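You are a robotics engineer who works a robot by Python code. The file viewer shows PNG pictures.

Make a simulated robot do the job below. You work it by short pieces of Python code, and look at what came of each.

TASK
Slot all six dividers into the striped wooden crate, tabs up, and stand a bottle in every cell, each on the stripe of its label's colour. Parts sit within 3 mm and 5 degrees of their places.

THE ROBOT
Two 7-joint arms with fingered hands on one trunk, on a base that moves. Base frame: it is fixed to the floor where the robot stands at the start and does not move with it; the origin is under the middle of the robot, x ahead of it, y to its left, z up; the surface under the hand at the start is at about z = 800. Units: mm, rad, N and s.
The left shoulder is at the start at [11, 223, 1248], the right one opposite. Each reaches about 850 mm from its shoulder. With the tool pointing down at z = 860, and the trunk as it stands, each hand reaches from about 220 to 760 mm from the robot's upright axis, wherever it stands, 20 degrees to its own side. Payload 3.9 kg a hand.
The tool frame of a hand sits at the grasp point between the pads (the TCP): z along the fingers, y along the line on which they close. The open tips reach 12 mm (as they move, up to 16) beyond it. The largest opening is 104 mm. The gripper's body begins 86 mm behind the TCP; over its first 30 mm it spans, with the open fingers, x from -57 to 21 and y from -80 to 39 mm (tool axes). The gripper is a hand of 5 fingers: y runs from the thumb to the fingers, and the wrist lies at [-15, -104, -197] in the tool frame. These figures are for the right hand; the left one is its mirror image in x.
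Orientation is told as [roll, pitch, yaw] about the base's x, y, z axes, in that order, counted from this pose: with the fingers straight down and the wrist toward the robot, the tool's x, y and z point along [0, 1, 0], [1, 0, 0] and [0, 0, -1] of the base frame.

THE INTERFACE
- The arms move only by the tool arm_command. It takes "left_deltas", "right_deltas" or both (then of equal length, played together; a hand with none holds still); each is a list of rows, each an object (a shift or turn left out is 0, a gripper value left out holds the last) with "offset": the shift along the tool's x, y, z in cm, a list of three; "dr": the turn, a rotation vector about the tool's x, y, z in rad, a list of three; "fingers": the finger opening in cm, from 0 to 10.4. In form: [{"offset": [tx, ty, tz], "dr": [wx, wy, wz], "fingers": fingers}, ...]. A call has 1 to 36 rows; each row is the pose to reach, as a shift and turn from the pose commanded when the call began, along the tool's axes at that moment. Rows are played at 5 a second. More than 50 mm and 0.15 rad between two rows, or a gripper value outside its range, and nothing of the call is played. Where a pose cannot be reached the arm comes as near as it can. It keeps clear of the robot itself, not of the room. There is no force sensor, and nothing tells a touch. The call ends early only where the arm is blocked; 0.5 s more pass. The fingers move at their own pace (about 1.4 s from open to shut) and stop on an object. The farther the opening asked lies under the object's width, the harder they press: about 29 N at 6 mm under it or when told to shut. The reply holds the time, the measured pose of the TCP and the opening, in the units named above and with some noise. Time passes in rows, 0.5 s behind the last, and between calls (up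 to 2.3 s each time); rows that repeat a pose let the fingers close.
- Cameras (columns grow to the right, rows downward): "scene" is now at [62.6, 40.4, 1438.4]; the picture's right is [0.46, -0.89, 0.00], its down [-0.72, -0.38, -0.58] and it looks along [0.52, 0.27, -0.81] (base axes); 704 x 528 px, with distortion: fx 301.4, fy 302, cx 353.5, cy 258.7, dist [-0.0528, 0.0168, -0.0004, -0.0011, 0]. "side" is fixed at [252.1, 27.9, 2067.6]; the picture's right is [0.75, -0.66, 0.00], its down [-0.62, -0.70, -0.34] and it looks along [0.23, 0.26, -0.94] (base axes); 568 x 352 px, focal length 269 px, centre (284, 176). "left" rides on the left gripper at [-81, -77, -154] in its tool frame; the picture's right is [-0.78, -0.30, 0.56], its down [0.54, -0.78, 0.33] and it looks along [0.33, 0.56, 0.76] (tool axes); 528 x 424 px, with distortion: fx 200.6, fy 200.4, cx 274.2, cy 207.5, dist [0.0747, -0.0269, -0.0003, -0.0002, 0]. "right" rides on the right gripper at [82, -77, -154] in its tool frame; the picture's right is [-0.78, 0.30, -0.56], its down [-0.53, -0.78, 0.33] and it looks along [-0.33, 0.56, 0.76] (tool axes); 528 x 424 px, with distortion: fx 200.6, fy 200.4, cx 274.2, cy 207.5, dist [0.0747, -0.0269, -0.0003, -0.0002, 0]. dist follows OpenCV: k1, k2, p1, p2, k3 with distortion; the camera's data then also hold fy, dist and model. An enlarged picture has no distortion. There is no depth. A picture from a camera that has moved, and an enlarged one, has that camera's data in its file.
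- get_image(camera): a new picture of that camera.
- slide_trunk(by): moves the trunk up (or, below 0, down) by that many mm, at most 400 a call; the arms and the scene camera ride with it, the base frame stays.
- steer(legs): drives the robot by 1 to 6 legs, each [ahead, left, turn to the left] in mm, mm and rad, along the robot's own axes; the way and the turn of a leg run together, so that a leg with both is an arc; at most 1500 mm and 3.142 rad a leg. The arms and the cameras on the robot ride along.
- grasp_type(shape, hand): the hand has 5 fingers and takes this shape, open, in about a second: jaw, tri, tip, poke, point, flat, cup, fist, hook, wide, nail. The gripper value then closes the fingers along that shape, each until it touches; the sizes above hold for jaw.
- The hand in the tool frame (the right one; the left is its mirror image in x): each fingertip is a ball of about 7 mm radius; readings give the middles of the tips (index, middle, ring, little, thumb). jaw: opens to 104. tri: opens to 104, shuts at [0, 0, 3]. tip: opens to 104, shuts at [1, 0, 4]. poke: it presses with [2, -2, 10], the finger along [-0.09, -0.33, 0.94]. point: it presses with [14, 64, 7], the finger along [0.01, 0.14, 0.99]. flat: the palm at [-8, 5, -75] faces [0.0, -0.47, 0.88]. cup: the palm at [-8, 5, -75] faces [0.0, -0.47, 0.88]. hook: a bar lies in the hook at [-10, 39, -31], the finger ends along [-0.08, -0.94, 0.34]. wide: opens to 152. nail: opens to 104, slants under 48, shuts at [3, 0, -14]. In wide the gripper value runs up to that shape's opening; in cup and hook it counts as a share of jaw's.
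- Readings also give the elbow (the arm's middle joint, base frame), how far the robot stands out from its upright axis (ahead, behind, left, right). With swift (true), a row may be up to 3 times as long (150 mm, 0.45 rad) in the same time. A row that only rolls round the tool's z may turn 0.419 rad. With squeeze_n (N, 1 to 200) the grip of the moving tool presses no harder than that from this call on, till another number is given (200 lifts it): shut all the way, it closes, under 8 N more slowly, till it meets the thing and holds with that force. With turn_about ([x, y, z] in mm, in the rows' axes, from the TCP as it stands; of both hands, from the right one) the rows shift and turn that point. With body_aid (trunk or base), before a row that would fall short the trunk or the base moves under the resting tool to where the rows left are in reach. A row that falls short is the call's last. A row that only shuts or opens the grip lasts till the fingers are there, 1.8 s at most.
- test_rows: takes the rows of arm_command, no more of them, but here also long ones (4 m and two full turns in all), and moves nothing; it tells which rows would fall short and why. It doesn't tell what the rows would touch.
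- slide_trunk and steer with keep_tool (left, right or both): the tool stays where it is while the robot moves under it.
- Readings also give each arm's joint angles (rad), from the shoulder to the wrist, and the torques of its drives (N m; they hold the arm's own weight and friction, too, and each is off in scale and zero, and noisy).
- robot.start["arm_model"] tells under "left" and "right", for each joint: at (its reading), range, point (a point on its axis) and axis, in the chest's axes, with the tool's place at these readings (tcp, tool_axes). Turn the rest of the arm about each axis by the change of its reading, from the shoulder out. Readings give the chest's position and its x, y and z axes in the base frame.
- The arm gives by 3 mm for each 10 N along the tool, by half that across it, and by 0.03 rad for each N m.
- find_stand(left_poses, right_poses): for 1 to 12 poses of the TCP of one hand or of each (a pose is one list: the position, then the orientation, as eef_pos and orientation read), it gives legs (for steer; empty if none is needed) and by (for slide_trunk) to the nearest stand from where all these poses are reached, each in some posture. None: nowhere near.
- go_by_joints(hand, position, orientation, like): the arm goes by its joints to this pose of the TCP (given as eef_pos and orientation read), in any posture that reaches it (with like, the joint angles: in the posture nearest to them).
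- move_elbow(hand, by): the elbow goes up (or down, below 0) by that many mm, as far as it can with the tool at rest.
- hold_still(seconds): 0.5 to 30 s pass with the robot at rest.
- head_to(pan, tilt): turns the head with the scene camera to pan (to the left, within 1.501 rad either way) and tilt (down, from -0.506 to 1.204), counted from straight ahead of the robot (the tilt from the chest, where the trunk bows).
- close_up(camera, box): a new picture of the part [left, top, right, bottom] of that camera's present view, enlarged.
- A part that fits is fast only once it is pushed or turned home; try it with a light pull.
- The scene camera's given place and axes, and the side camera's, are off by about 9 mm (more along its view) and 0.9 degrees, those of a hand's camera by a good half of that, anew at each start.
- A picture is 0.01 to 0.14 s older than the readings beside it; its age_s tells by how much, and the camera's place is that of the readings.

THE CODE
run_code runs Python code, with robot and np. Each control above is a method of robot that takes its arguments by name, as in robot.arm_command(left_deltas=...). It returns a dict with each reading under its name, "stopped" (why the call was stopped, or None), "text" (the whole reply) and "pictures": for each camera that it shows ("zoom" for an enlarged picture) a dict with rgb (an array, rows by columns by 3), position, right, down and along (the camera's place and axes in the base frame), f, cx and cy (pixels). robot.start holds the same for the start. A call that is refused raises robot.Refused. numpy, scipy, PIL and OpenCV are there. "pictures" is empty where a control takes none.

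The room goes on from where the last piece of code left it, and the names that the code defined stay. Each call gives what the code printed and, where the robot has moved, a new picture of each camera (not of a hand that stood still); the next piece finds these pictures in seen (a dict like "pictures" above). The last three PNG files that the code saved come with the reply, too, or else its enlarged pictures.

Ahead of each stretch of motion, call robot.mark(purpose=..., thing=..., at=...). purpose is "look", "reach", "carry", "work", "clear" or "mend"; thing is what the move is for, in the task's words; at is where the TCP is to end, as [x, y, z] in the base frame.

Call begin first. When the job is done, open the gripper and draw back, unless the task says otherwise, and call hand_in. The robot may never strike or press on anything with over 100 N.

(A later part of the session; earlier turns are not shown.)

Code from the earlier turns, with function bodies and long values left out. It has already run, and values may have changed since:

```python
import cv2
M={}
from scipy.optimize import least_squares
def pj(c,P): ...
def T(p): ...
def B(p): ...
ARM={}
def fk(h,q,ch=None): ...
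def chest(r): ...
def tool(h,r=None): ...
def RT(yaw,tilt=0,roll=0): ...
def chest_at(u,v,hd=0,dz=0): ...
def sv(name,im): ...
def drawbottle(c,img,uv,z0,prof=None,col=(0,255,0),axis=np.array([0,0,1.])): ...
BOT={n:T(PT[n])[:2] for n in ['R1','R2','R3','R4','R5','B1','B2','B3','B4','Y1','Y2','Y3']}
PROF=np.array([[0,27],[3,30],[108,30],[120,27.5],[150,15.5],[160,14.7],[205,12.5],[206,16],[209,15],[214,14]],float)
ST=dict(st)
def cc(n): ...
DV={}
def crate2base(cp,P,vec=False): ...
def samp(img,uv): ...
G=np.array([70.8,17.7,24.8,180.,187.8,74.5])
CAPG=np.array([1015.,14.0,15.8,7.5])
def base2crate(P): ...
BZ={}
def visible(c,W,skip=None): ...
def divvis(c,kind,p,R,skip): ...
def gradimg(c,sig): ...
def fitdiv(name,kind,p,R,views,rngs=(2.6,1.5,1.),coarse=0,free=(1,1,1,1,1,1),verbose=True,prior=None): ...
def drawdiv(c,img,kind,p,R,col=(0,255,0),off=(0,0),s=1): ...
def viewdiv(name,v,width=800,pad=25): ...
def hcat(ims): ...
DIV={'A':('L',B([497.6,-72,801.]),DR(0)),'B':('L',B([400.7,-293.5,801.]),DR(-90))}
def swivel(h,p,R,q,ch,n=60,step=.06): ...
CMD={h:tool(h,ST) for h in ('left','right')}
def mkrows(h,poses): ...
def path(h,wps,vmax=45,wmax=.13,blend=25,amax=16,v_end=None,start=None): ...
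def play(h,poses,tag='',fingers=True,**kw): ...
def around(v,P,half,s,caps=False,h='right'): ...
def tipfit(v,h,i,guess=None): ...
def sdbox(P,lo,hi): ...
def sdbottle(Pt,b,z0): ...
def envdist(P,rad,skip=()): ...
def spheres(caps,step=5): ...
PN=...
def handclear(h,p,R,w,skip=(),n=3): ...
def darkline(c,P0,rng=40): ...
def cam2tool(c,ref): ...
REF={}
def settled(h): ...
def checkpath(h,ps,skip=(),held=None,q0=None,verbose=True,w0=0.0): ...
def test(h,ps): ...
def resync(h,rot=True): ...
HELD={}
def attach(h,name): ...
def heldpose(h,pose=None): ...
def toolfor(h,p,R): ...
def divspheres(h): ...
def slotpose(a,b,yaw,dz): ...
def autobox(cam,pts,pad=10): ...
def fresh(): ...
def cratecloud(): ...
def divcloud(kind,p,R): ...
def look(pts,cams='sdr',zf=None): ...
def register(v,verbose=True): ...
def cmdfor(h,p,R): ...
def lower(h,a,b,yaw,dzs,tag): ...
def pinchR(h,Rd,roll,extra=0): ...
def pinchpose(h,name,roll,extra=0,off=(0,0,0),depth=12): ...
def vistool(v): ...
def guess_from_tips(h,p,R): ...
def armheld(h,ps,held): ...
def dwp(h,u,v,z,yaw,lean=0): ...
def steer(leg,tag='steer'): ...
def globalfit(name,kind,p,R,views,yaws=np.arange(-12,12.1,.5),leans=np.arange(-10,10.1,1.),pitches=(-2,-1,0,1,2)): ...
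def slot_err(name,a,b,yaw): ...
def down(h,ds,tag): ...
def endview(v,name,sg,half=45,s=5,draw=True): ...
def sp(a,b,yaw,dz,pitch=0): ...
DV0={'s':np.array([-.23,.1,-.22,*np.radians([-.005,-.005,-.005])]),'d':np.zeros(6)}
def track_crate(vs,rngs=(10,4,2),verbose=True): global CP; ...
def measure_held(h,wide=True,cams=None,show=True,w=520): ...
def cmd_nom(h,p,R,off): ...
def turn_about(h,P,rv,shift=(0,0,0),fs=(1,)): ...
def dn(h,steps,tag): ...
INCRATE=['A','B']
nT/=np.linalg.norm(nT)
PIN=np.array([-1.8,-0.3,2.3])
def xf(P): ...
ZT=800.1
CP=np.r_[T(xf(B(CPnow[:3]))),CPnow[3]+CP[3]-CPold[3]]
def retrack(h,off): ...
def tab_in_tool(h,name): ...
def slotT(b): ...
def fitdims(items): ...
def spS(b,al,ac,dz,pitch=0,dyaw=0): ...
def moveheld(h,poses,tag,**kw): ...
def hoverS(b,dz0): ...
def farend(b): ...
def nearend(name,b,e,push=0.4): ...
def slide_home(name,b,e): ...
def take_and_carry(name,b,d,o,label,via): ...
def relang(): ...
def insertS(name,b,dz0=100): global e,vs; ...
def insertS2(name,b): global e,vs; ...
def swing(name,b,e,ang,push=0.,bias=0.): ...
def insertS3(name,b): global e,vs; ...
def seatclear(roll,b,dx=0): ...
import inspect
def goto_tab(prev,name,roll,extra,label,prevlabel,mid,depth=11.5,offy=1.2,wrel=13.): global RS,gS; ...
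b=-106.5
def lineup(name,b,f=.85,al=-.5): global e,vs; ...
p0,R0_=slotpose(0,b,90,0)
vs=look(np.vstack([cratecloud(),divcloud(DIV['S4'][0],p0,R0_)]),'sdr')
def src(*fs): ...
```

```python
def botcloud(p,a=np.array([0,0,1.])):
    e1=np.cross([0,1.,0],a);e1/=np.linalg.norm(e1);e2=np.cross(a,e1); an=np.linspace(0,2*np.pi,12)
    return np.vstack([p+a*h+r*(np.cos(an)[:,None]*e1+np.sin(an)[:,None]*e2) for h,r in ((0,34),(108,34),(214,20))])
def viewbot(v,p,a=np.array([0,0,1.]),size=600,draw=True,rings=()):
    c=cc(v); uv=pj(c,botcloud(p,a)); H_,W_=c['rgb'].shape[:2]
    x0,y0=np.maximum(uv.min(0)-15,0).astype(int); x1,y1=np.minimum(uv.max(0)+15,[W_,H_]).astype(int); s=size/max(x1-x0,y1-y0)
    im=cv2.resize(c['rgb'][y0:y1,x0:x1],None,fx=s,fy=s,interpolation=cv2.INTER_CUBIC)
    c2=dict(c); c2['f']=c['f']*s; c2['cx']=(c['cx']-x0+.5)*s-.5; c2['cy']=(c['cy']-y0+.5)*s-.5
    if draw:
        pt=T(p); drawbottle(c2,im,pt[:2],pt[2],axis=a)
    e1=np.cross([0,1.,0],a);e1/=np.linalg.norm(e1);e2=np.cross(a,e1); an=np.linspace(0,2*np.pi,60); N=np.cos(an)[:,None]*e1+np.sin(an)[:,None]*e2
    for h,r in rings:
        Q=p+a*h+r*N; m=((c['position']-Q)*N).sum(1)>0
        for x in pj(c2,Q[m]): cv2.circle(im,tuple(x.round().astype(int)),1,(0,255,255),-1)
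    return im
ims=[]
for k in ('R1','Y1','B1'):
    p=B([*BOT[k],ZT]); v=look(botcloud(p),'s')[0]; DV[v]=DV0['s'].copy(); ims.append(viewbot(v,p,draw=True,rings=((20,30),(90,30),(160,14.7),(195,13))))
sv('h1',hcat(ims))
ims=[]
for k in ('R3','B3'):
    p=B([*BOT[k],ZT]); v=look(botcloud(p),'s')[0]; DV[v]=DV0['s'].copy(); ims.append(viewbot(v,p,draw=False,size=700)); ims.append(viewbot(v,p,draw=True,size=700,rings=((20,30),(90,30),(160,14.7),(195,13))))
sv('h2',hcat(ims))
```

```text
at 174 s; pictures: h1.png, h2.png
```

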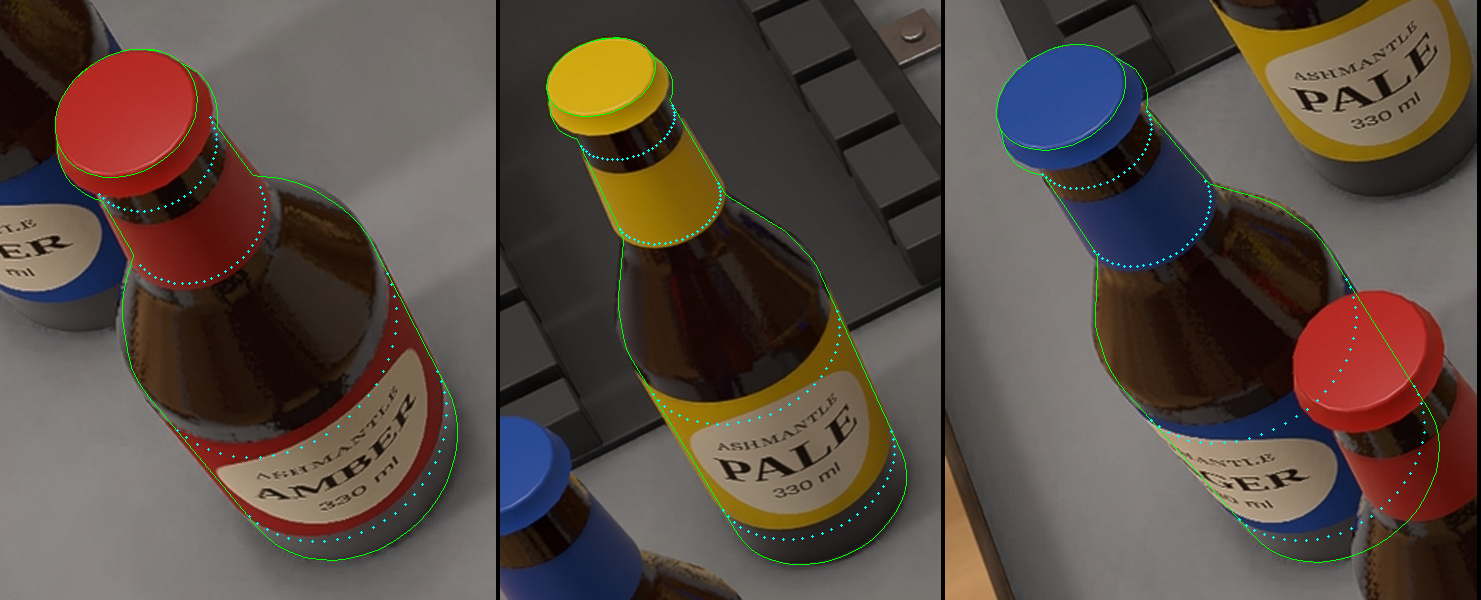

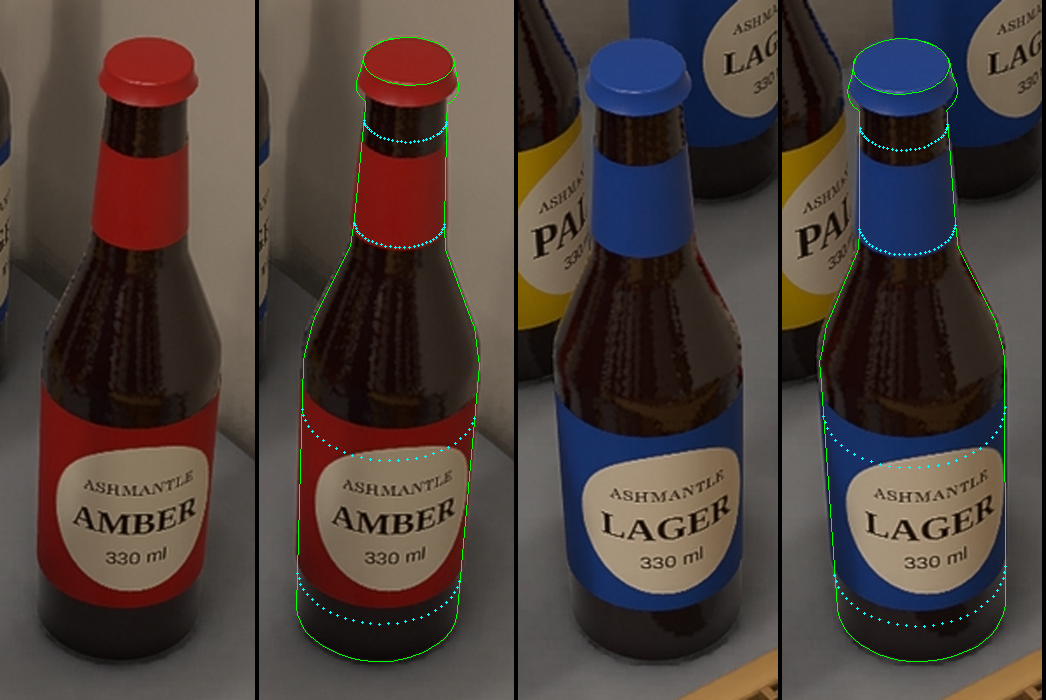

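```python
LG=np.array([28.,103.5,30.3,159.5,190.,15.0,13.5,207.6,15.6,214.,13.8])  # body h0,h1,r ; neck h0,h1,r0,r1 ; cap h0,r0,h1,r1
def botbasis(a):
    e1=np.cross([0,1.,0],a);e1/=np.linalg.norm(e1); return e1,np.cross(a,e1)
def botfeat(c,p,a,lg=None):
    "feature points (fixed order): 3D point, tangent, a point direction into the colour, kind, visible"
    lg=LG if lg is None else lg; e1,e2=botbasis(a); C=c['position']-p; hc=C@a; Cr=C-hc*a; D=np.linalg.norm(Cr); u=Cr/D; w=np.cross(a,u)
    P=[];Tn=[];In=[];K=[]
    for bi,(h0,h1,r0,r1,nr,ns) in enumerate(((lg[0],lg[1],lg[2],lg[2],17,10),(lg[3],lg[4],lg[5],lg[6],9,5),(lg[7],lg[9],lg[8],lg[10],9,0))):
        sl=(r1-r0)/(h1-h0); am=np.arccos(np.clip((r0+sl*(hc-h0))/D,-1,1))
        for j,(h,r,sg) in enumerate(((h0,r0,1),(h1,r1,-1))):
            if bi==2 and j==1: an=np.pi+np.linspace(-1,1,nr)*(np.pi-am)*.9
            else: an=np.linspace(-1,1,nr)*am*.86
            N=np.cos(an)[:,None]*u+np.sin(an)[:,None]*w; P.append(p+a*h+r*N); Tn.append(np.cross(a,N))
            In.append(-N if (bi==2 and j==1) else sg*(a+sl*N)); K+=[bi*3+j]*nr
        for s in (1,-1):
            if ns:
                N=np.cos(am)*u+s*np.sin(am)*w; hh=np.linspace(h0+4,h1-4,ns); P.append(p+a*hh[:,None]+(r0+sl*(hh-h0))[:,None]*N); Tn.append(np.tile(a+sl*N,(ns,1))); In.append(np.tile(-N,(ns,1))); K+=[bi*3+2]*ns
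    return np.vstack(P),np.vstack(Tn),np.vstack(In),np.array(K)
def labscore(rgb,col):
    x=rgb.astype(np.float32); r,g,b=x[...,0],x[...,1],x[...,2]; s=r+g+b+25
    return {'R':(r-2.1*g)/s*2.6,'Y':(g-2.2*b)/s*3.2*np.clip((g/(r+1)-.5)*6,0,1),'B':(b-1.35*r)/s*3.}[col]
def linscore(pr,col):
    r,g,b=pr[...,0],pr[...,1],pr[...,2]; return {'R':r-1.5*g,'Y':g-1.4*b,'B':b-1.0*r}[col]
def bot_edges(c,p,a,col,rng=2.5,others=None):
    P,Tn,In,K=botfeat(c,p,a); dep=(P-c['position'])@c['along']; uv=pj(c,P); t=pj(c,P+Tn)-uv; t/=np.linalg.norm(t,axis=1)[:,None]+1e-9
    n=np.c_[-t[:,1],t[:,0]]; n*=-np.sign(((pj(c,P+In)-uv)*n).sum(1))[:,None]; k_=c['f']/dep; H_,W_=c['rgb'].shape[:2]; out=[]
    bl=np.maximum(2.2,.8*k_)
    for i in range(len(P)):
        if dep[i]<40: continue
        st_=bl[i]/6; m=int(rng*k_[i]/st_)+8; s=np.arange(-m,m+1)*st_
        U=uv[i]+s[:,None,None]*n[i]+np.linspace(-.8,.8,3)[None,:,None]*k_[i]*t[i]
        if U.min()<2 or U[...,0].max()>W_-3 or U[...,1].max()>H_-3: continue
        pr=samp(c['rgb'],U).astype(float).mean(1); ls=labscore(pr,col); sc=linscore(pr,col)
        dd=(sc[:-12]-sc[12:])*(ls[:-12]>.36)*(ls[12:]<.62*ls[:-12])*np.exp(-.5*(s[6:-6]/s[-1])**2); j=int(np.argmax(dd))+6
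        if dd.max()<9 or j<7 or j>len(s)-8: continue
        A_,B_=sc[j-7],sc[j+7]
        if A_-B_<9: continue
        al=np.clip((sc[j-7:j+8]-B_)/(A_-B_),0,1); se=s[j-7]+(al.sum()-.5)*st_
        out.append((i,*(uv[i]+se*n[i]),*n[i],k_[i],K[i]))
    return np.array(out).reshape(-1,7)
def bot_res(c,p,a,o,lg=None):
    if len(o)==0: return np.zeros(0)
    P=botfeat(c,p,a,lg)[0][o[:,0].astype(int)]; return ((pj(c,P)-o[:,1:3])*o[:,3:5]).sum(1)/o[:,5]
ks=['R1','Y1','B1','R3','B3','B2','R2','Y2','B5','R5','R4']
allp=np.vstack([botcloud(B([*BOT[k],ZT])) for k in ks]); vb=look(allp,'sdr')
for v in vb: DV[v]=DV0[v[0]].copy() if v[0] in DV0 else np.zeros(6)
ez=np.array([0,0,1.]); XY=np.array([BOT[k] for k in ks],float)
for it,rg in enumerate((3,2,1.5)):
    O={(k,v):bot_edges(cc(v),B([*XY[i],ZT]),ez,k[0],rg) for i,k in enumerate(ks) for v in vb[:2]}
    CC={v:cc(v) for v in vb}
    def res(x):
        lg=LG+x[:11]; return np.concatenate([bot_res(CC[v],B([*(XY[ks.index(k)]+x[11+2*ks.index(k):13+2*ks.index(k)]),ZT]),ez,o,lg)/.3 for (k,v),o in O.items()]+[x/10])
    so=least_squares(res,np.zeros(11+2*len(ks)),loss='cauchy'); LG=LG+so.x[:11]; XY=XY+so.x[11:].reshape(-1,2)
    print(LG.round(2).tolist(),np.median(np.abs(so.fun))*.3)
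for i,k in enumerate(ks): print(k,XY[i]-BOT[k],[len(O[k,v]) for v in vb[:2]],[np.median(np.abs(bot_res(CC[v],B([*XY[i],ZT]),ez,O[k,v]))).round(2) for v in vb[:2]])
```

```text
[28.0, 103.21, 30.6, 159.83, 190.19, 15.77, 13.64, 207.93, 15.41, 214.32, 13.63] 0.1012305985642945
[27.98, 103.19, 30.6, 159.8, 190.19, 15.77, 13.66, 207.95, 15.44, 214.34, 13.6] 0.09595386755146754
[27.99, 103.2, 30.61, 159.81, 190.18, 15.78, 13.65, 207.91, 15.41, 214.32, 13.62] 0.089829327216399
R1 [-0.1  0.1] [79, 39] [np.float64(0.09), np.float64(0.25)]
Y1 [-0.1  0.1] [90, 51] [np.float64(0.08), np.float64(0.15)]
B1 [-0.1 -0. ] [47, 61] [np.float64(0.07), np.float64(0.21)]
R3 [-0.1  0.2] [88, 52] [np.float64(0.07), np.float64(0.14)]
B3 [-0.1  0.1] [80, 42] [np.float64(0.05), np.float64(0.12)]
B2 [-0.1  0.2] [85, 52] [np.float64(0.05), np.float64(0.19)]
R2 [-0.1  0.2] [66, 56] [np.float64(0.05), np.float64(0.12)]
Y2 [-0.2  0.1] [79, 60] [np.float64(0.13), np.float64(0.1)]
B5 [-0.  0.] [87, 74] [np.float64(0.08), np.float64(0.15)]
R5 [-0.1  0.1] [88, 72] [np.float64(0.05), np.float64(0.15)]
R4 [-0.2  0.2] [93, 70] [np.float64(0.05), np.float64(0.18)]
at 174 s; pictures: 2157_zoom.png, 2158_zoom.png, 2159_zoom.png
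```

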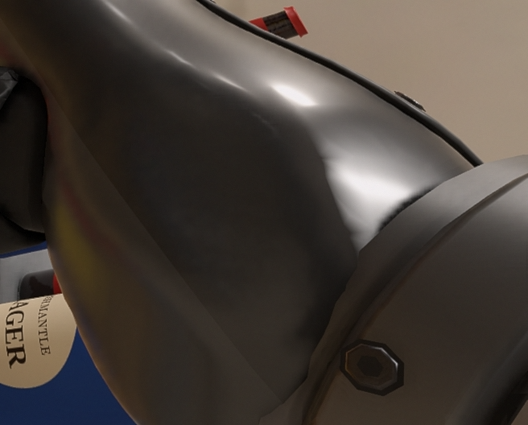

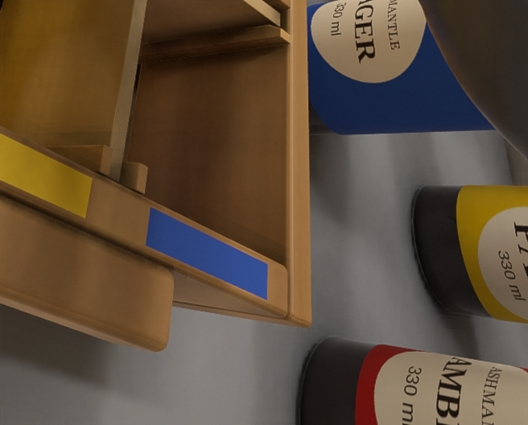

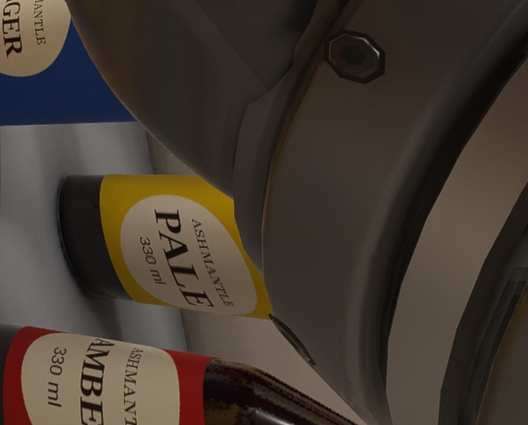

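```python
for i,k in enumerate(ks): BOT[k]=XY[i].copy()
if 'S4' not in INCRATE: INCRATE.append('S4')
HG=197.; ROW={'R':-71.7,'Y':0.,'B':71.7}; COL={-2:-142.7,-1:-71.,0:0.,1:71.,2:142.7}
def NP(h): return np.array([-2. if h=='right' else 2.,0,3.])
def cellT(col,j,dz=0): return T(crate2base(CP,[ROW[col],COL[j],dz-.5]))
def gpose(h,base,yaw,tilt=3,roll=0):
    R=RT(yaw,tilt,roll); return np.array(base,float)+[0,0,HG]-T(R@NP(h)),R
QN={'right':np.array([0.6,0.6,-0.4,1.3,0.9,-1.2,0.]),'left':None}
print(ARM['left']['rg'],ST['left_joint angles'])
def wristd(h,g,R,ch):
    W=B(g)+R@np.array([-15 if h=='right' else 15,-104,-197]); S=fk(h,np.zeros(7),ch)[2][1]; return np.linalg.norm(W-S)
def table(h,ch,names,yaws,rolls=(0,),tilt=3):
    for k in names:
        s=''
        for roll in rolls:
            s+='\n   roll %d: '%roll
            for y in yaws:
                g,R=gpose(h,[*BOT[k],ZT],y,tilt,roll); c=handclear(h,B(g),R,48,(k,),1)[0]
                s+='%d:%d/%d%s  '%(y,wristd(h,g,R,ch),c[0],c[1][:5] if c[0]<15 else '')
        print(k,s)
ch1=chest(ST); ch2=chest_at(112,330,0,0); print(T(ch1[0]),T(ch2[0]))
table('right',ch1,['R3','B3','B2','R2','Y1','B1','R1'],(-40,-20,0,20,40,60))
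print('stand 2'); table('right',ch2,['R2','Y2','B4','R4','R5'],(-110,-90,-70,-50,-30,-10,10,30,50,70,90),(0,20,-20))
table('left',ch2,['B5','R5','Y3','Y4','Y5'],(-90,-70,-50,-30,-10,10,30,50,70,90),(0,20,-20))
```

```text
[[-1.2  3. ]
 [-0.4  2.6]
 [-2.6  2.6]
 [ 0.   2.5]
 [-2.9  2.9]
 [-2.   2. ]
 [-3.   3. ]] [-0.264, 1.063, 0.691, 2.023, 1.175, -1.456, 0.105]
[ -71.4  318.2 1247.8] [  82.9  332.8 1248.4]
R3 
   roll 0: -40:611/53  -20:614/54  0:632/45  20:662/7wallR  40:700/-24wallR  60:739/-46wallR  
B3 
   roll 0: -40:530/65  -20:525/66  0:536/71  20:561/65  40:597/56  60:636/51  
B2 
   roll 0: -40:531/36  -20:518/44  0:521/44  20:539/43  40:571/39  60:609/42  
R2 
   roll 0: -40:642/58  -20:629/51  0:632/50  20:651/54  40:682/63  60:720/74  
Y1 
   roll 0: -40:470/60  -20:440/60  0:422/65  20:421/74  40:437/86  60:466/91  
B1 
   roll 0: -40:425/57  -20:389/52  0:362/43  20:351/40  40:357/42  60:380/50  
R1 
   roll 0: -40:337/55  -20:300/47  0:270/42  20:254/35  40:258/34  60:280/30  
stand 2
R2 
   roll 0: -110:610/42  -90:570/62  -70:532/65  -50:501/63  -30:483/54  -10:480/50  10:495/51  30:523/58  50:559/69  70:599/76  90:637/72  
   roll 20: -110:549/32  -90:505/42  -70:473/53  -50:458/54  -30:465/51  -10:491/49  10:531/54  30:578/61  50:625/69  70:668/70  90:702/43  
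   roll -20: -110:676/-6wallB  -90:640/16  -70:598/57  -50:554/67  -30:514/58  -10:484/50  10:469/48  30:473/48  50:495/53  70:531/64  90:574/65  
Y2 
   roll 0: -110:653/10wallB  -90:614/37  -70:579/71  -50:555/70  -30:545/67  -10:551/65  10:573/72  30:606/85  50:645/58  70:684/43  90:720/41  
   roll 20: -110:588/69  -90:550/67  -70:527/66  -50:524/65  -30:541/60  -10:575/53  10:620/55  30:668/28  50:713/16  70:752/21  90:780/11wallB  
   roll -20: -110:722/-38wallB  -90:682/-15wallB  -70:639/25  -50:596/67  -30:561/69  -10:539/75  10:534/83  30:548/81  50:578/75  70:617/66  90:661/40  
B4 
   roll 0: -110:738/-42wallB  -90:700/-15wallB  -70:669/21  -50:650/22  -30:646/21  -10:659/25  10:685/-6wallR  30:720/-41wallR  50:760/-68wallR  70:799/-84wallR  90:832/-86wallR  
   roll 20: -110:672/16  -90:640/23  -70:624/19  -50:629/14wallR  -30:652/7wallR  -10:690/-33wallR  10:737/-72wallR  30:785/-99wallR  50:829/-111wallR  70:864/-106wallR  90:889/-84wallR  
   roll -20: -110:808/-91wallB  -90:765/-68wallB  -70:721/-28wallB  -50:681/24  -30:651/31  -10:636/36  10:638/38  30:658/18  50:692/-24wallR  70:733/-61wallR  90:777/-86wallR  
R4 
   roll 0: -110:730/-71wallB  -90:691/-44wallB  -70:652/-7wallB  -50:618/27  -30:593/17  -10:584/9wallB  10:590/7wallB  30:612/8wallB  50:645/4wallB  70:684/6wallB  90:723/-2wallB  
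   roll 20: -110:672/-12wallB  -90:626/18  -70:589/39  -50:566/31  -30:563/24  -10:580/11wallB  10:614/4wallB  30:658/2wallB  50:706/-5wallB  70:752/-27wallB  90:791/-70wallB  
   roll -20: -110:793/-120wallB  -90:760/-97wallB  -70:720/-57wallB  -50:676/-4wallB  -30:634/10wallB  -10:599/7wallB  10:577/9wallB  30:573/15  50:587/14wallB  70:616/17  90:656/26  
R5 
   roll 0: -110:792/-76wallB  -90:756/-49wallB  -70:717/-11wallB  -50:678/23  -30:645/13wallB  -10:623/5wallB  10:615/2wallB  30:624/4wallB  50:648/0wallB  70:682/2wallB  90:721/-7wallB  
   roll 20: -110:744/-16wallB  -90:696/14wallB  -70:651/35  -50:615/27  -30:596/19  -10:596/7wallB  10:616/0wallB  30:651/-1wallB  50:697/-9wallB  70:745/-31wallB  90:790/-74wallB  
   roll -20: -110:844/-124wallB  -90:820/-101wallB  -70:786/-61wallB  -50:745/-8wallB  -30:701/6wallB  -10:660/3wallB  10:626/5wallB  30:607/10wallB  50:606/9wallB  70:622/13wallB  90:654/22  
B5 
   roll 0: -90:560/73  -70:520/63  -50:484/61  -30:458/65  -10:445/66  10:450/71  30:471/77  50:503/84  70:542/95  90:581/106  
   roll 20: -90:492/84  -70:458/74  -50:437/70  -30:436/70  -10:453/67  10:485/67  30:527/73  50:570/76  70:611/82  90:646/55  
   roll -20: -90:629/54  -70:586/49  -50:538/52  -30:492/60  -10:453/64  10:428/73  30:425/81  50:442/88  70:477/97  90:522/108  
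R5 
   roll 0: -90:730/-4wallB  -70:692/1wallB  -50:660/0wallB  -30:639/4wallB  -10:634/2wallB  10:645/5wallB  30:670/14wallB  50:704/23  70:744/-13wallB  90:783/-50wallB  
   roll 20: -90:664/21  -70:635/13wallB  -50:623/9wallB  -30:628/10wallB  -10:651/5wallB  10:686/3wallB  30:729/7wallB  50:773/-12wallB  70:813/-63wallB  90:845/-103wallB  
   roll -20: -90:798/-72wallB  -70:752/-28wallB  -50:704/-9wallB  -30:660/-1wallB  -10:628/0wallB  10:612/7wallB  30:617/20  50:640/28  70:679/36  90:725/12wallB  
Y3 
   roll 0: -90:693/20  -70:654/26  -50:618/25  -30:591/29  -10:578/28  10:581/31  30:600/39  50:631/49  70:669/11wallB  90:708/-25wallB  
   roll 20: -90:625/46  -70:591/38  -50:570/35  -30:567/36  -10:582/30  10:612/28  30:652/32  50:696/13wallB  70:738/-38wallB  90:774/-78wallB  
   roll -20: -90:762/-47wallB  -70:719/-3wallB  -50:671/15  -30:624/23  -10:585/25  10:561/33  30:555/45  50:571/53  70:603/61  90:647/37  
Y4 
   roll 0: -90:742/-6wallB  -70:703/0wallB  -50:664/-1wallB  -30:630/3wallB  -10:606/1wallB  10:597/4wallB  30:604/12wallB  50:626/22  70:659/-15wallB  90:698/-52wallB  
   roll 20: -90:676/20  -70:635/11wallB  -50:604/8wallB  -30:587/9wallB  -10:588/3wallB  10:608/1wallB  30:641/5wallB  50:682/-13wallB  70:726/-65wallB  90:767/-104wallB  
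   roll -20: -90:809/-74wallB  -70:772/-30wallB  -50:727/-11wallB  -30:679/-3wallB  -10:633/-1wallB  10:597/6wallB  30:577/19  50:577/26  70:597/34  90:632/10wallB  
Y5 
   roll 0: -90:791/-4wallB  -70:754/2wallB  -50:714/1wallB  -30:677/5wallB  -10:646/3wallB  10:628/6wallB  30:625/14wallB  50:639/24  70:666/-13wallB  90:702/-50wallB  
   roll 20: -90:729/22  -70:686/13wallB  -50:649/10wallB  -30:623/11wallB  -10:613/5wallB  10:622/3wallB  30:647/7wallB  50:684/-11wallB  70:728/-63wallB  90:771/-102wallB  
   roll -20: -90:854/-72wallB  -70:823/-28wallB  -50:781/-9wallB  -30:734/-1wallB  -10:687/1wallB  10:645/8wallB  30:615/21  50:602/28  70:610/36  90:637/12wallB
at 174 s; pictures: none, as the robot has not moved
```

```python
S2=np.array([112.,305.]); stand=T(np.r_[ST['robot x, y, heading'][:2],0])[:2]; sh=np.r_[stand-S2,0]
def trow(h,poses):
    r=robot.test_rows(**{h+'_deltas':mkrows(h,[(B(g),R,None) for g,R in poses])}); t=r['text'].split('\n')[0]; return 'ok' if 'every row' in t else t[:150]
for j in (-2,-1,0):
    for yaw in (0,30,60,90):
        g,R=gpose('right',cellT('R',j),yaw); print('R',j,yaw,trow('right',[(np.array([380,-150,1150.]),RT(45)),(g+sh+[0,0,230],R),(g+sh+[0,0,110],R),(g+sh,R)]))
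for col,j in (('Y',0),('Y',1),('Y',2),('B',2)):
    for yaw in (-30,-60,-90):
        g,R=gpose('left',cellT(col,j),yaw,3,-20); print('left',col,j,yaw,trow('left',[(np.array([420,600,1200.]),RT(-10)),(g+sh+[0,0,230],R),(g+sh,R)]))
# hand among neighbours
bk=dict(BOT); bz=dict(BZ); c0=cellT('Y',0)
for k in list(BOT): BOT.pop(k)
for i in (-1,0,1):
    for j in (-1,0,1):
        if i or j: BOT['n%d%d'%(i,j)]=c0[:2]+[71*i,71*j]; BZ['n%d%d'%(i,j)]=c0[2]
for roll in (0,20,28,-20):
    print('roll',roll,[(y,handclear('right',B(gpose('right',c0,y,3,roll)[0]),RT(y,3,roll),44,(),1)[0][::2]) for y in (0,15,30,45,60,75)])
BOT.clear(); BOT.update(bk); BZ.clear(); BZ.update(bz)
```

```text
R -2 0 ok
R -2 30 ok
R -2 60 ok
R -2 90 ok
R -1 0 right hand would fall short: row 3, 4 (row 3: joint 4 at its end (1 is at the shoulder); short by 60.0 mm and 0.0 rad; the last pose is in reach with 
R -1 30 ok
R -1 60 ok
R -1 90 ok
R 0 0 right hand would fall short: row 2, 3, 4 (row 2: joint 4 at its end (1 is at the shoulder); short by 22.0 mm and 0.052 rad; the last pose is in reach 
R 0 30 right hand would fall short: row 3, 4 (row 3: joint 4 at its end (1 is at the shoulder); short by 76.0 mm and 0.0 rad; the last pose is in reach with 
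R 0 60 ok
R 0 90 ok
left Y 0 -30 left hand would fall short: row 2, 3 (row 2: the arm would meet the robot's body; short by 8.0 mm and 0.0 rad; another posture of the arm reaches the 
left Y 0 -60 ok
left Y 0 -90 ok
left Y 1 -30 ok
left Y 1 -60 ok
left Y 1 -90 ok
left Y 2 -30 ok
left Y 2 -60 ok
left Y 2 -90 ok
left B 2 -30 ok
left B 2 -60 ok
left B 2 -90 ok
roll 0 [(0, (7.8, 'm2')), (15, (5.9, 'm2')), (30, (4.5, 'r2')), (45, (2.3, 'l3')), (60, (1.0, 'l3')), (75, (8.8, 'l3'))]
roll 20 [(0, (8.1, 'm2')), (15, (3.3, 'm2')), (30, (0.4, 'r2')), (45, (-3.9, 'l2')), (60, (-9.8, 'l2')), (75, (-1.3, 'l2'))]
roll 28 [(0, (5.6, 'l1')), (15, (2.4, 'm2')), (30, (-0.5, 'r2')), (45, (-5.8, 'l2')), (60, (-13.1, 'l2')), (75, (-6.2, 'l2'))]
roll -20 [(0, (7.3, 'm2')), (15, (8.7, 'm2')), (30, (11.3, 'r2')), (45, (11.3, 'r3')), (60, (12.8, 'i2')), (75, (11.1, 'm2'))]
at 174 s; pictures: scene, side
```

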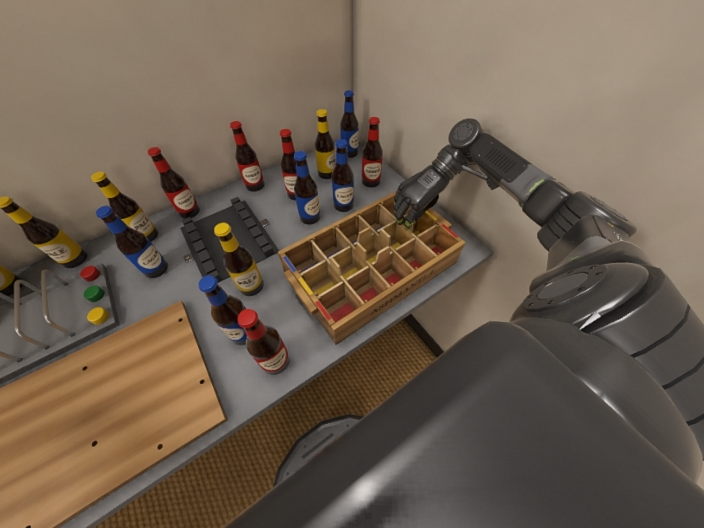

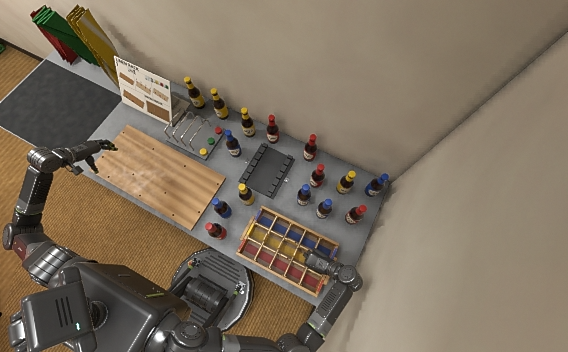

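```python
CN={'R':'red','Y':'yellow','B':'blue'}; BH={}; BA={}
def fitbot(col,p,a,views,rngs=(3,1.8,1.3),free=(1,1,1,1,1),prior=None,verbose=True,wts=None):
    "p: middle of the foot, a: axis; x = foot shift (3), neck shift (2)"
    cs=[cc(v) for v in views]; free=np.array(free,bool); wts=wts or {'s':.25,'d':.6,'r':.25,'l':.3}
    def mv(p,a,x):
        xx=np.zeros(5); xx[free]=x; n=p+a*HG+[xx[3],xx[4],xx[2]]+(0 if free[3] else np.array([xx[0],xx[1],0])); p2=p+xx[:3]; a2=n-p2; return p2,a2/np.linalg.norm(a2)
    for rg in rngs:
        O=[bot_edges(c,p,a,col,rg) for c in cs]
        def res(x):
            p2,a2=mv(p,a,x); r=np.concatenate([bot_res(c,p2,a2,o)/wts[v[0]] for c,o,v in zip(cs,O,views)]); r=np.sign(r)*np.sqrt(np.log1p(r*r))
            return np.r_[r,x/30,[] if prior is None else (p2+a2*HG-prior)/2.5]
        so=least_squares(res,np.zeros(free.sum())); p,a=mv(p,a,so.x)
    info=[(v,len(o),float(np.median(np.abs(bot_res(c,p,a,o))).round(2)) if len(o) else 0) for v,c,o in zip(views,cs,O)]
    try: sd=np.sqrt(np.diag(np.linalg.inv(so.jac.T@so.jac))).round(2).tolist()
    except Exception: sd=None
    if verbose: print('  bottle foot',T(p),'neck',T(p+a*HG),'tilt',np.degrees(T(a)[:2]).round(2).tolist(),info,'sd',sd)
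    fitbot.info=info; return p,a
def coarsebot(col,neck,a0,views,span=26,dzs=(-6,-3,0,3)):
    cs=[cc(v) for v in views]; L=[np.clip(labscore(cv2.GaussianBlur(c['rgb'],(0,0),1.5),col)*2.2,0,1).astype(np.float32) for c in cs]; F=[]
    p0=neck-a0*HG
    for c in cs:
        P,Tn,In,K=botfeat(c,p0,a0); m=K<6; P,Tn,In=P[m],Tn[m],In[m]; uv=pj(c,P); t=pj(c,P+Tn)-uv; t/=np.linalg.norm(t,axis=1)[:,None]+1e-9
        n=np.c_[-t[:,1],t[:,0]]; n*=-np.sign(((pj(c,P+In)-uv)*n).sum(1))[:,None]; k_=c['f']/((P-c['position'])@c['along']); F.append((P,n*k_[:,None]*1.8,1-((P-p0)@a0)/HG))
    g=np.arange(-span,span+.1,1.5); X=np.array([[x,y,z] for x in g for y in g for z in dzs]); S=np.zeros(len(X))
    for c,l,(P,n,f) in zip(cs,L,F):
        Q=P[None]+f[None,:,None]*(X*[1,1,0])[:,None]+(X*[0,0,1])[:,None]; uv=pj(c,Q).astype(np.float32)
        sm=lambda U:cv2.remap(l,U[...,0].astype(np.float32),U[...,1].astype(np.float32),cv2.INTER_LINEAR)
        S+=np.clip(sm(uv-n)-sm(uv+n),0,1).sum(1)
    x=X[S.argmax()]; p=p0+x; a=neck+[0,0,x[2]]-p; return p,a/np.linalg.norm(a)
def see_standing(h,name,cams=None):
    "the standing bottle as the hand camera sees it -> where the hand's grasp point is off its neck"
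    p=B([*BOT[name],BZ.get(name,ZT)]); vs=look(botcloud(p),cams or h[0]); v=vs[0]; DV[v]=np.zeros(6)
    p2,a2=fitbot(name[0],p,ez,[v],rngs=(4,2,1.3),free=(1,1,0,0,0)); pc,Rc_=cam2tool(M[v],REF[h]); pt,Rt=tool(h,ST)
    e=T(pc+Rc_@NP(h)-(p2+ez*HG)); print('  grasp point - neck: by camera',e,' by readings',T(pt+Rt@NP(h)-(p+ez*HG))); sv('h1',viewbot(v,p2,size=450)); return e
def okrows(h,ps):
    for i in range(0,len(ps),36):
        sel=ps[:i+36]; sel=sel if len(sel)<=36 else sel[:i:4]+sel[i:]
        sel=sel[::2] if len(sel)>36 else sel
        r=robot.test_rows(**{h+'_deltas':mkrows(h,sel)})
        if 'every row' not in r['text']: print(r['text'][:400]); return False
    return True
def reachpath(h,name,yaw,tilt,roll,wrel,via=(),zup=1052,wo=50):
    g,R=gpose(h,[*BOT[name],ZT],yaw,tilt,roll); g0=T(CMD[h][0]); Rn=CMD[h][1]; ap=-T(R[:,2]); ap=(ap+[0,0,1])/(ap[2]+1)
    wps=([(np.r_[g0[:2],zup],Rn,wrel)] if zup else [])+list(via)+[(g+ap*56,R,wo),(g,R,wo,20)]
    return g,R,path(h,wps,start=(CMD[h][0],Rn,wrel),blend=([20] if zup else [])+[60]*len(via)+[22],vmax=46,wmax=.14)
g0=T(CMD['right'][0])
gS,RS,ps=reachpath('right','R3',-25,3,0,13,via=[(np.array([490,-185,1055.]),RT(35,3,0),36)],zup=955)
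q,best,e_=checkpath('right',ps,('S4',)); ok=okrows('right',ps); print(ok,best.get('R3'))
if ok and e_<1 and min(v[0] for k,v in best.items() if k!='R3')>8 and best['R3'][0]>3:
    robot.mark(purpose='clear',thing='fourth short divider',at=B(np.r_[g0[:2],955]).round().tolist())
    play('right',[(CMD['right'][0].copy(),CMD['right'][1],13.)],'release'); HELD.pop('right',None)
    robot.mark(purpose='reach',thing='red-label bottle',at=B(gS).round().tolist())
    play('right',ps,'toR3'); eg=see_standing('right','R3')
```

```text
21 rows; ik err 0.0 limit margins [1.58, 1.09, 1.87, 0.59, 0.9, 0.35, 1.16] end elbow [ 218. -107. 1170.] [('wallR', 6.9, 'wrist', [400.0, -151.0, 992.0]), ('R3', 8.5, 't3', [618.0, -226.0, 1007.0]), ('B', 32.2, 'i3', [347.0, -131.0, 914.0]), ('A', 34.5, 'r3', [347.0, -131.0, 914.0])]
True (8.5, 't3', [618.0, -226.0, 1007.0])
at 174 s; pictures: scene, side
```

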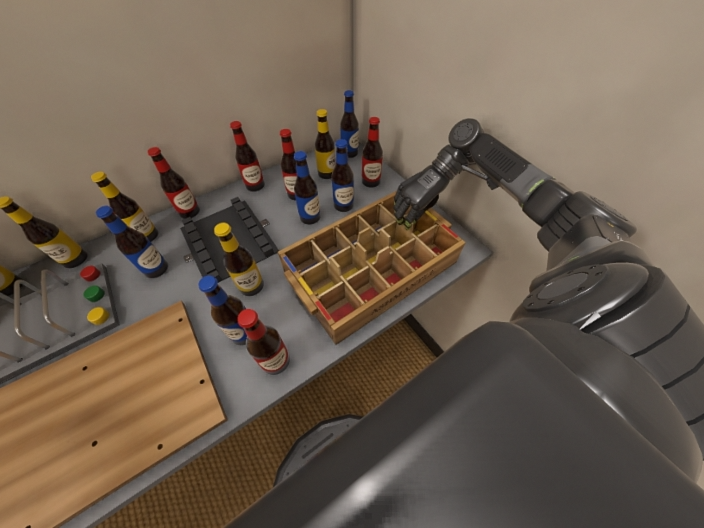

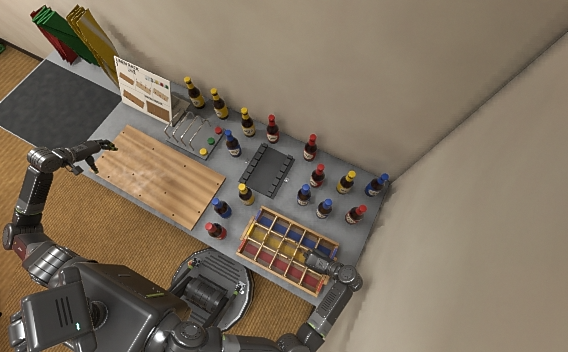

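```python
gS,RS,ps=reachpath('right','R3',-25,3,0,13,via=[(np.array([470,-150,1060.]),RT(20,3,0),36)],zup=955)
q,best,e_=checkpath('right',ps,('S4',)); ok=okrows('right',ps); print(ok,best.get('R3'))
if ok and e_<1 and min(v[0] for k,v in best.items() if k!='R3')>12 and best['R3'][0]>3:
    robot.mark(purpose='clear',thing='fourth short divider',at=B(np.r_[g0[:2],955]).round().tolist())
    play('right',[(CMD['right'][0].copy(),CMD['right'][1],13.)],'release'); HELD.pop('right',None)
    robot.mark(purpose='reach',thing='red-label bottle',at=B(gS).round().tolist())
    play('right',ps,'toR3'); eg=see_standing('right','R3')
```

```text
21 rows; ik err 0.0 limit margins [1.58, 1.09, 1.9, 0.59, 0.89, 0.35, 1.16] end elbow [ 219. -105. 1168.] [('R3', 8.6, 't3', [618.0, -226.0, 1007.0]), ('wallR', 14.1, 'wrist', [352.0, -132.0, 954.0]), ('B', 32.2, 'i3', [347.0, -131.0, 914.0]), ('A', 34.5, 'r3', [347.0, -131.0, 914.0])]
True (8.6, 't3', [618.0, -226.0, 1007.0])
["right joints allow a turn about the tool's z of: [1.222, -1.396]"]
release 1 rows; off [-0.4  0.8 -1. ] [-0.16, 0.04, -0.16]
right T [ 346.5 -130.4  898. ] yaw/x/y 91.57 -6.93 -10.51 w 12.7 elb [  51. -187. 1105.] q [0.42, 1.06, -0.33, 1.14, 1.92, -1.62, -1.88] t 175.5
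["right joints allow a turn about the tool's z of: [0.698, -0.349]"]
toR3 21 rows; off [-0.6  0.4  1. ] [-0.27, 0.09, 0.09]
right T [ 618.1 -225.2 1001.1] yaw/x/y -24.91 -0.29 -3.04 w 49.0 elb [ 220. -103. 1168.] q [1.2, 0.69, -0.64, 0.63, 0.7, -1.02, 0.22] t 180.9
  bottle foot [ 619.1 -227.1  800.1] neck [ 619.1 -227.1  997.1] tilt [0.0, 0.0] [('r90', 72, 0.1)] sd [0.05, 0.05]
  grasp point - neck: by camera [-0.9  0.2  0.6]  by readings [-0.6  0.4  1. ]
at 181 s; pictures: scene, right, side, h1.png
```

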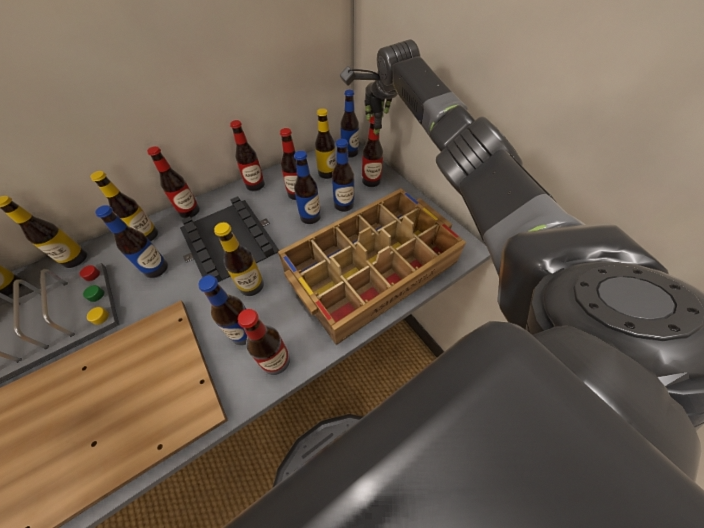

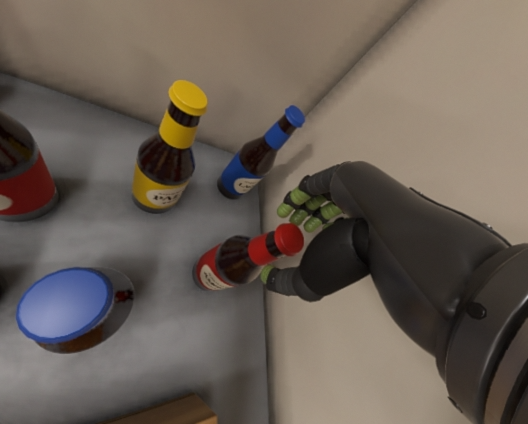

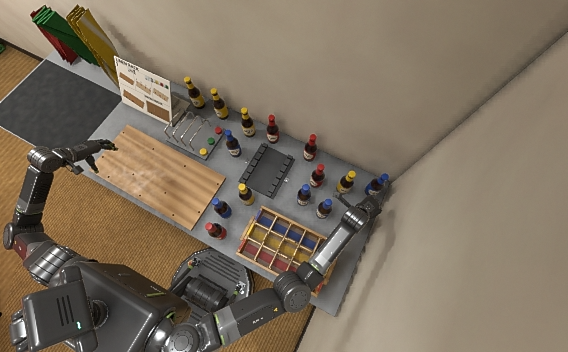

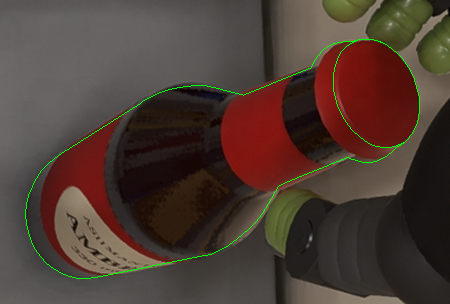

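```python
def heldbot(h):
    pt,Rt=tool(h,ST); n,pl,al=BH[h]; return pt+Rt@pl,Rt@al
def meas(h,cams=None,show=True,crate=False,span=20):
    n=BH[h][0]; p,a=heldbot(h); pts=botcloud(p,a)
    vs=look(np.vstack([pts,cratecloud()]) if crate else pts,cams or 'sd'+h[0])
    if crate:
        track_crate(vs,rngs=(4,2))
        for v in vs: register(v,False)
    else:
        for v in vs: DV[v]=DV0[v[0]].copy() if v[0] in DV0 else np.zeros(6)
    nk=p+a*HG; p,a=coarsebot(n[0],nk,a,[v for v in vs if v[0]!='d'],span); p,a=fitbot(n[0],p,a,vs)
    pt,Rt=tool(h,ST); old=BH[h]; BH[h]=(n,Rt.T@(p-pt),Rt.T@a)
    print('  in hand: neck',BH[h][1]+BH[h][2]*HG,'axis deg',np.degrees(BH[h][2][:2]).round(2).tolist(),'foot change',BH[h][1]-old[1],'t',ST['clock'])
    if show: sv('h1',hcat([viewbot(v,p,a,420) for v in vs]))
    meas.vs=vs; return p,a
def grip(h,name):
    play(h,[(CMD[h][0].copy(),CMD[h][1],0.)],'close'); pt,Rt=tool(h,ST); BH[h]=(name,Rt.T@(B([*BOT[name],ZT])-pt),Rt.T@ez); print(ST[h+'_fingertips'])
grip('right','R3'); p,a=meas('right')
robot.mark(purpose='carry',thing='red-label bottle',at=B(gpose('right',cellT('R',1),0)[0]).round().tolist())
if abs(ST['right_grip_width']-24)<7 and np.degrees(np.hypot(*a[:2]))<2.5:
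    dn('right',[(0,0,3),(0,0,9),(0,0,17),(0,0,23),(0,0,25)],'lift'); print(ST['right_fingertips']); p,a=meas('right')
```

```text
["right joints allow a turn about the tool's z of: [0.698, -0.349]"]
close 1 rows; off [-1.5  1.3  1.2] [-0.27, -0.04, 0.09]
right T [ 617.1 -224.3 1001.3] yaw/x/y -24.91 -0.23 -3.15 w 16.5 elb [ 219. -104. 1169.] q [1.2, 0.69, -0.64, 0.63, 0.7, -1.02, 0.22] t 182.9
[[5.9, 14.8, 4.3], [-12.0, 16.7, 4.3], [-28.3, 9.9, 0.4], [-41.4, 11.6, -11.7], [-0.2, -15.8, 1.7]]
  bottle foot [ 618.3 -227.3  800.1] neck [ 618.7 -229.2  997.1] tilt [0.12, -0.55] [('s91', 75, 0.1), ('d91', 0, 0), ('r91', 66, 0.28)] sd [0.12, 0.09, 0.1, 0.13, 0.08]
  in hand: neck [-3.7  3.3  4.4] axis deg [-0.68, 3.49] foot change [ 0.4  0.2 -0. ] t 182.9
at 183 s; pictures: scene, right, side, h1.png
```

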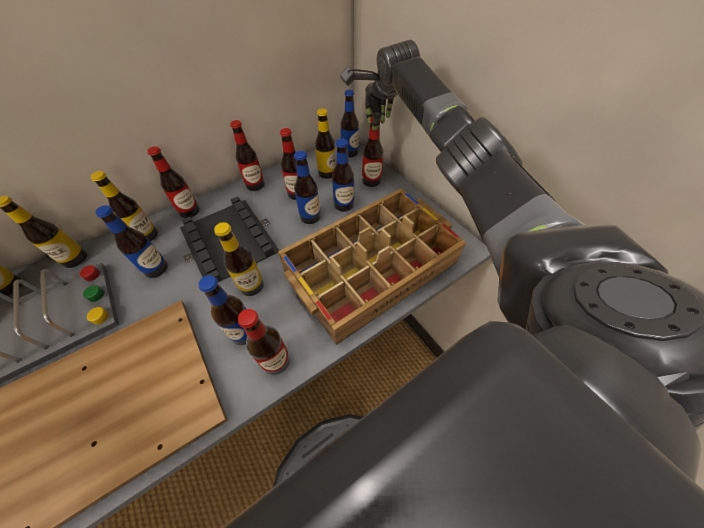

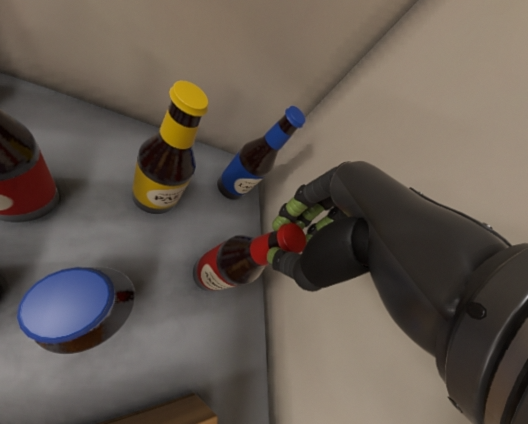

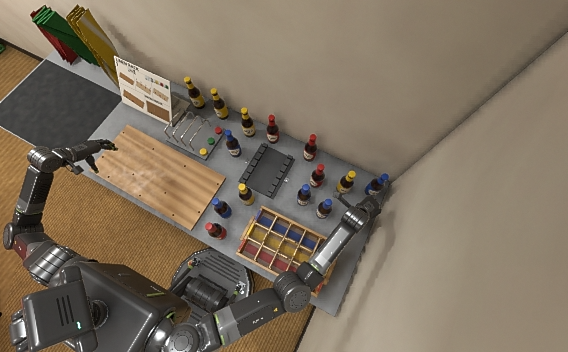

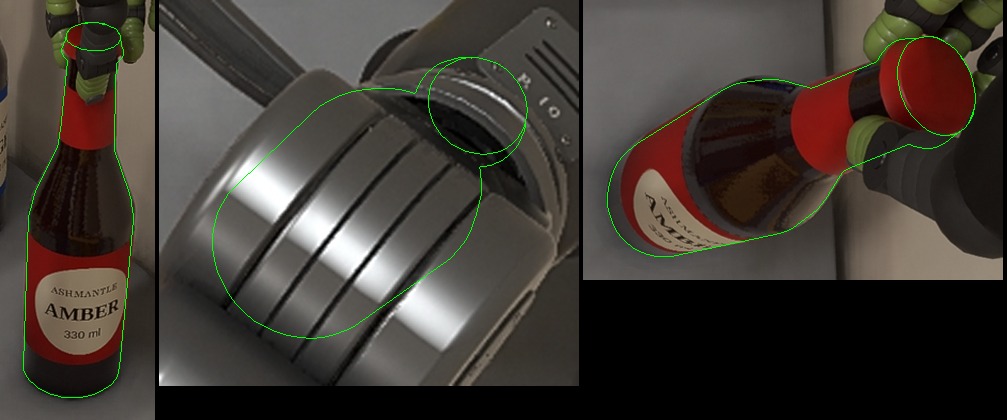

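```python
dn('right',[(0,0,3),(0,0,9),(0,0,17),(0,0,23),(0,0,25)],'lift'); print(ST['right_fingertips']); p,a=meas('right',cams='sr')
```

```text
["right joints allow a turn about the tool's z of: [0.698, -0.349]"]
lift 5 rows; off [ 0.5 -1.6 -1.1] [-0.15, 0.09, 0.1]
right T [ 619.2 -227.2 1024. ] yaw/x/y -24.90 -0.17 -2.98 w 15.3 elb [ 220. -103. 1177.] q [1.24, 0.7, -0.63, 0.64, 0.69, -1.07, 0.21] t 184.4
[[5.9, 14.8, 4.3], [-12.0, 16.7, 4.3], [-28.1, 9.4, -0.5], [-41.9, 10.8, -12.5], [-0.2, -15.8, 1.7]]
  bottle foot [ 616.  -228.   823.6] neck [ 617.7 -230.6 1020.6] tilt [0.48, -0.75] [('s92', 76, 0.09), ('r92', 68, 0.19)] sd [0.11, 0.08, 0.09, 0.13, 0.07]
  in hand: neck [-3.7 -0.2  3.4] axis deg [-0.65, 3.73] foot change [-0.1 -4.2 -1. ] t 184.4
at 184 s; pictures: scene, right, side, h1.png
```

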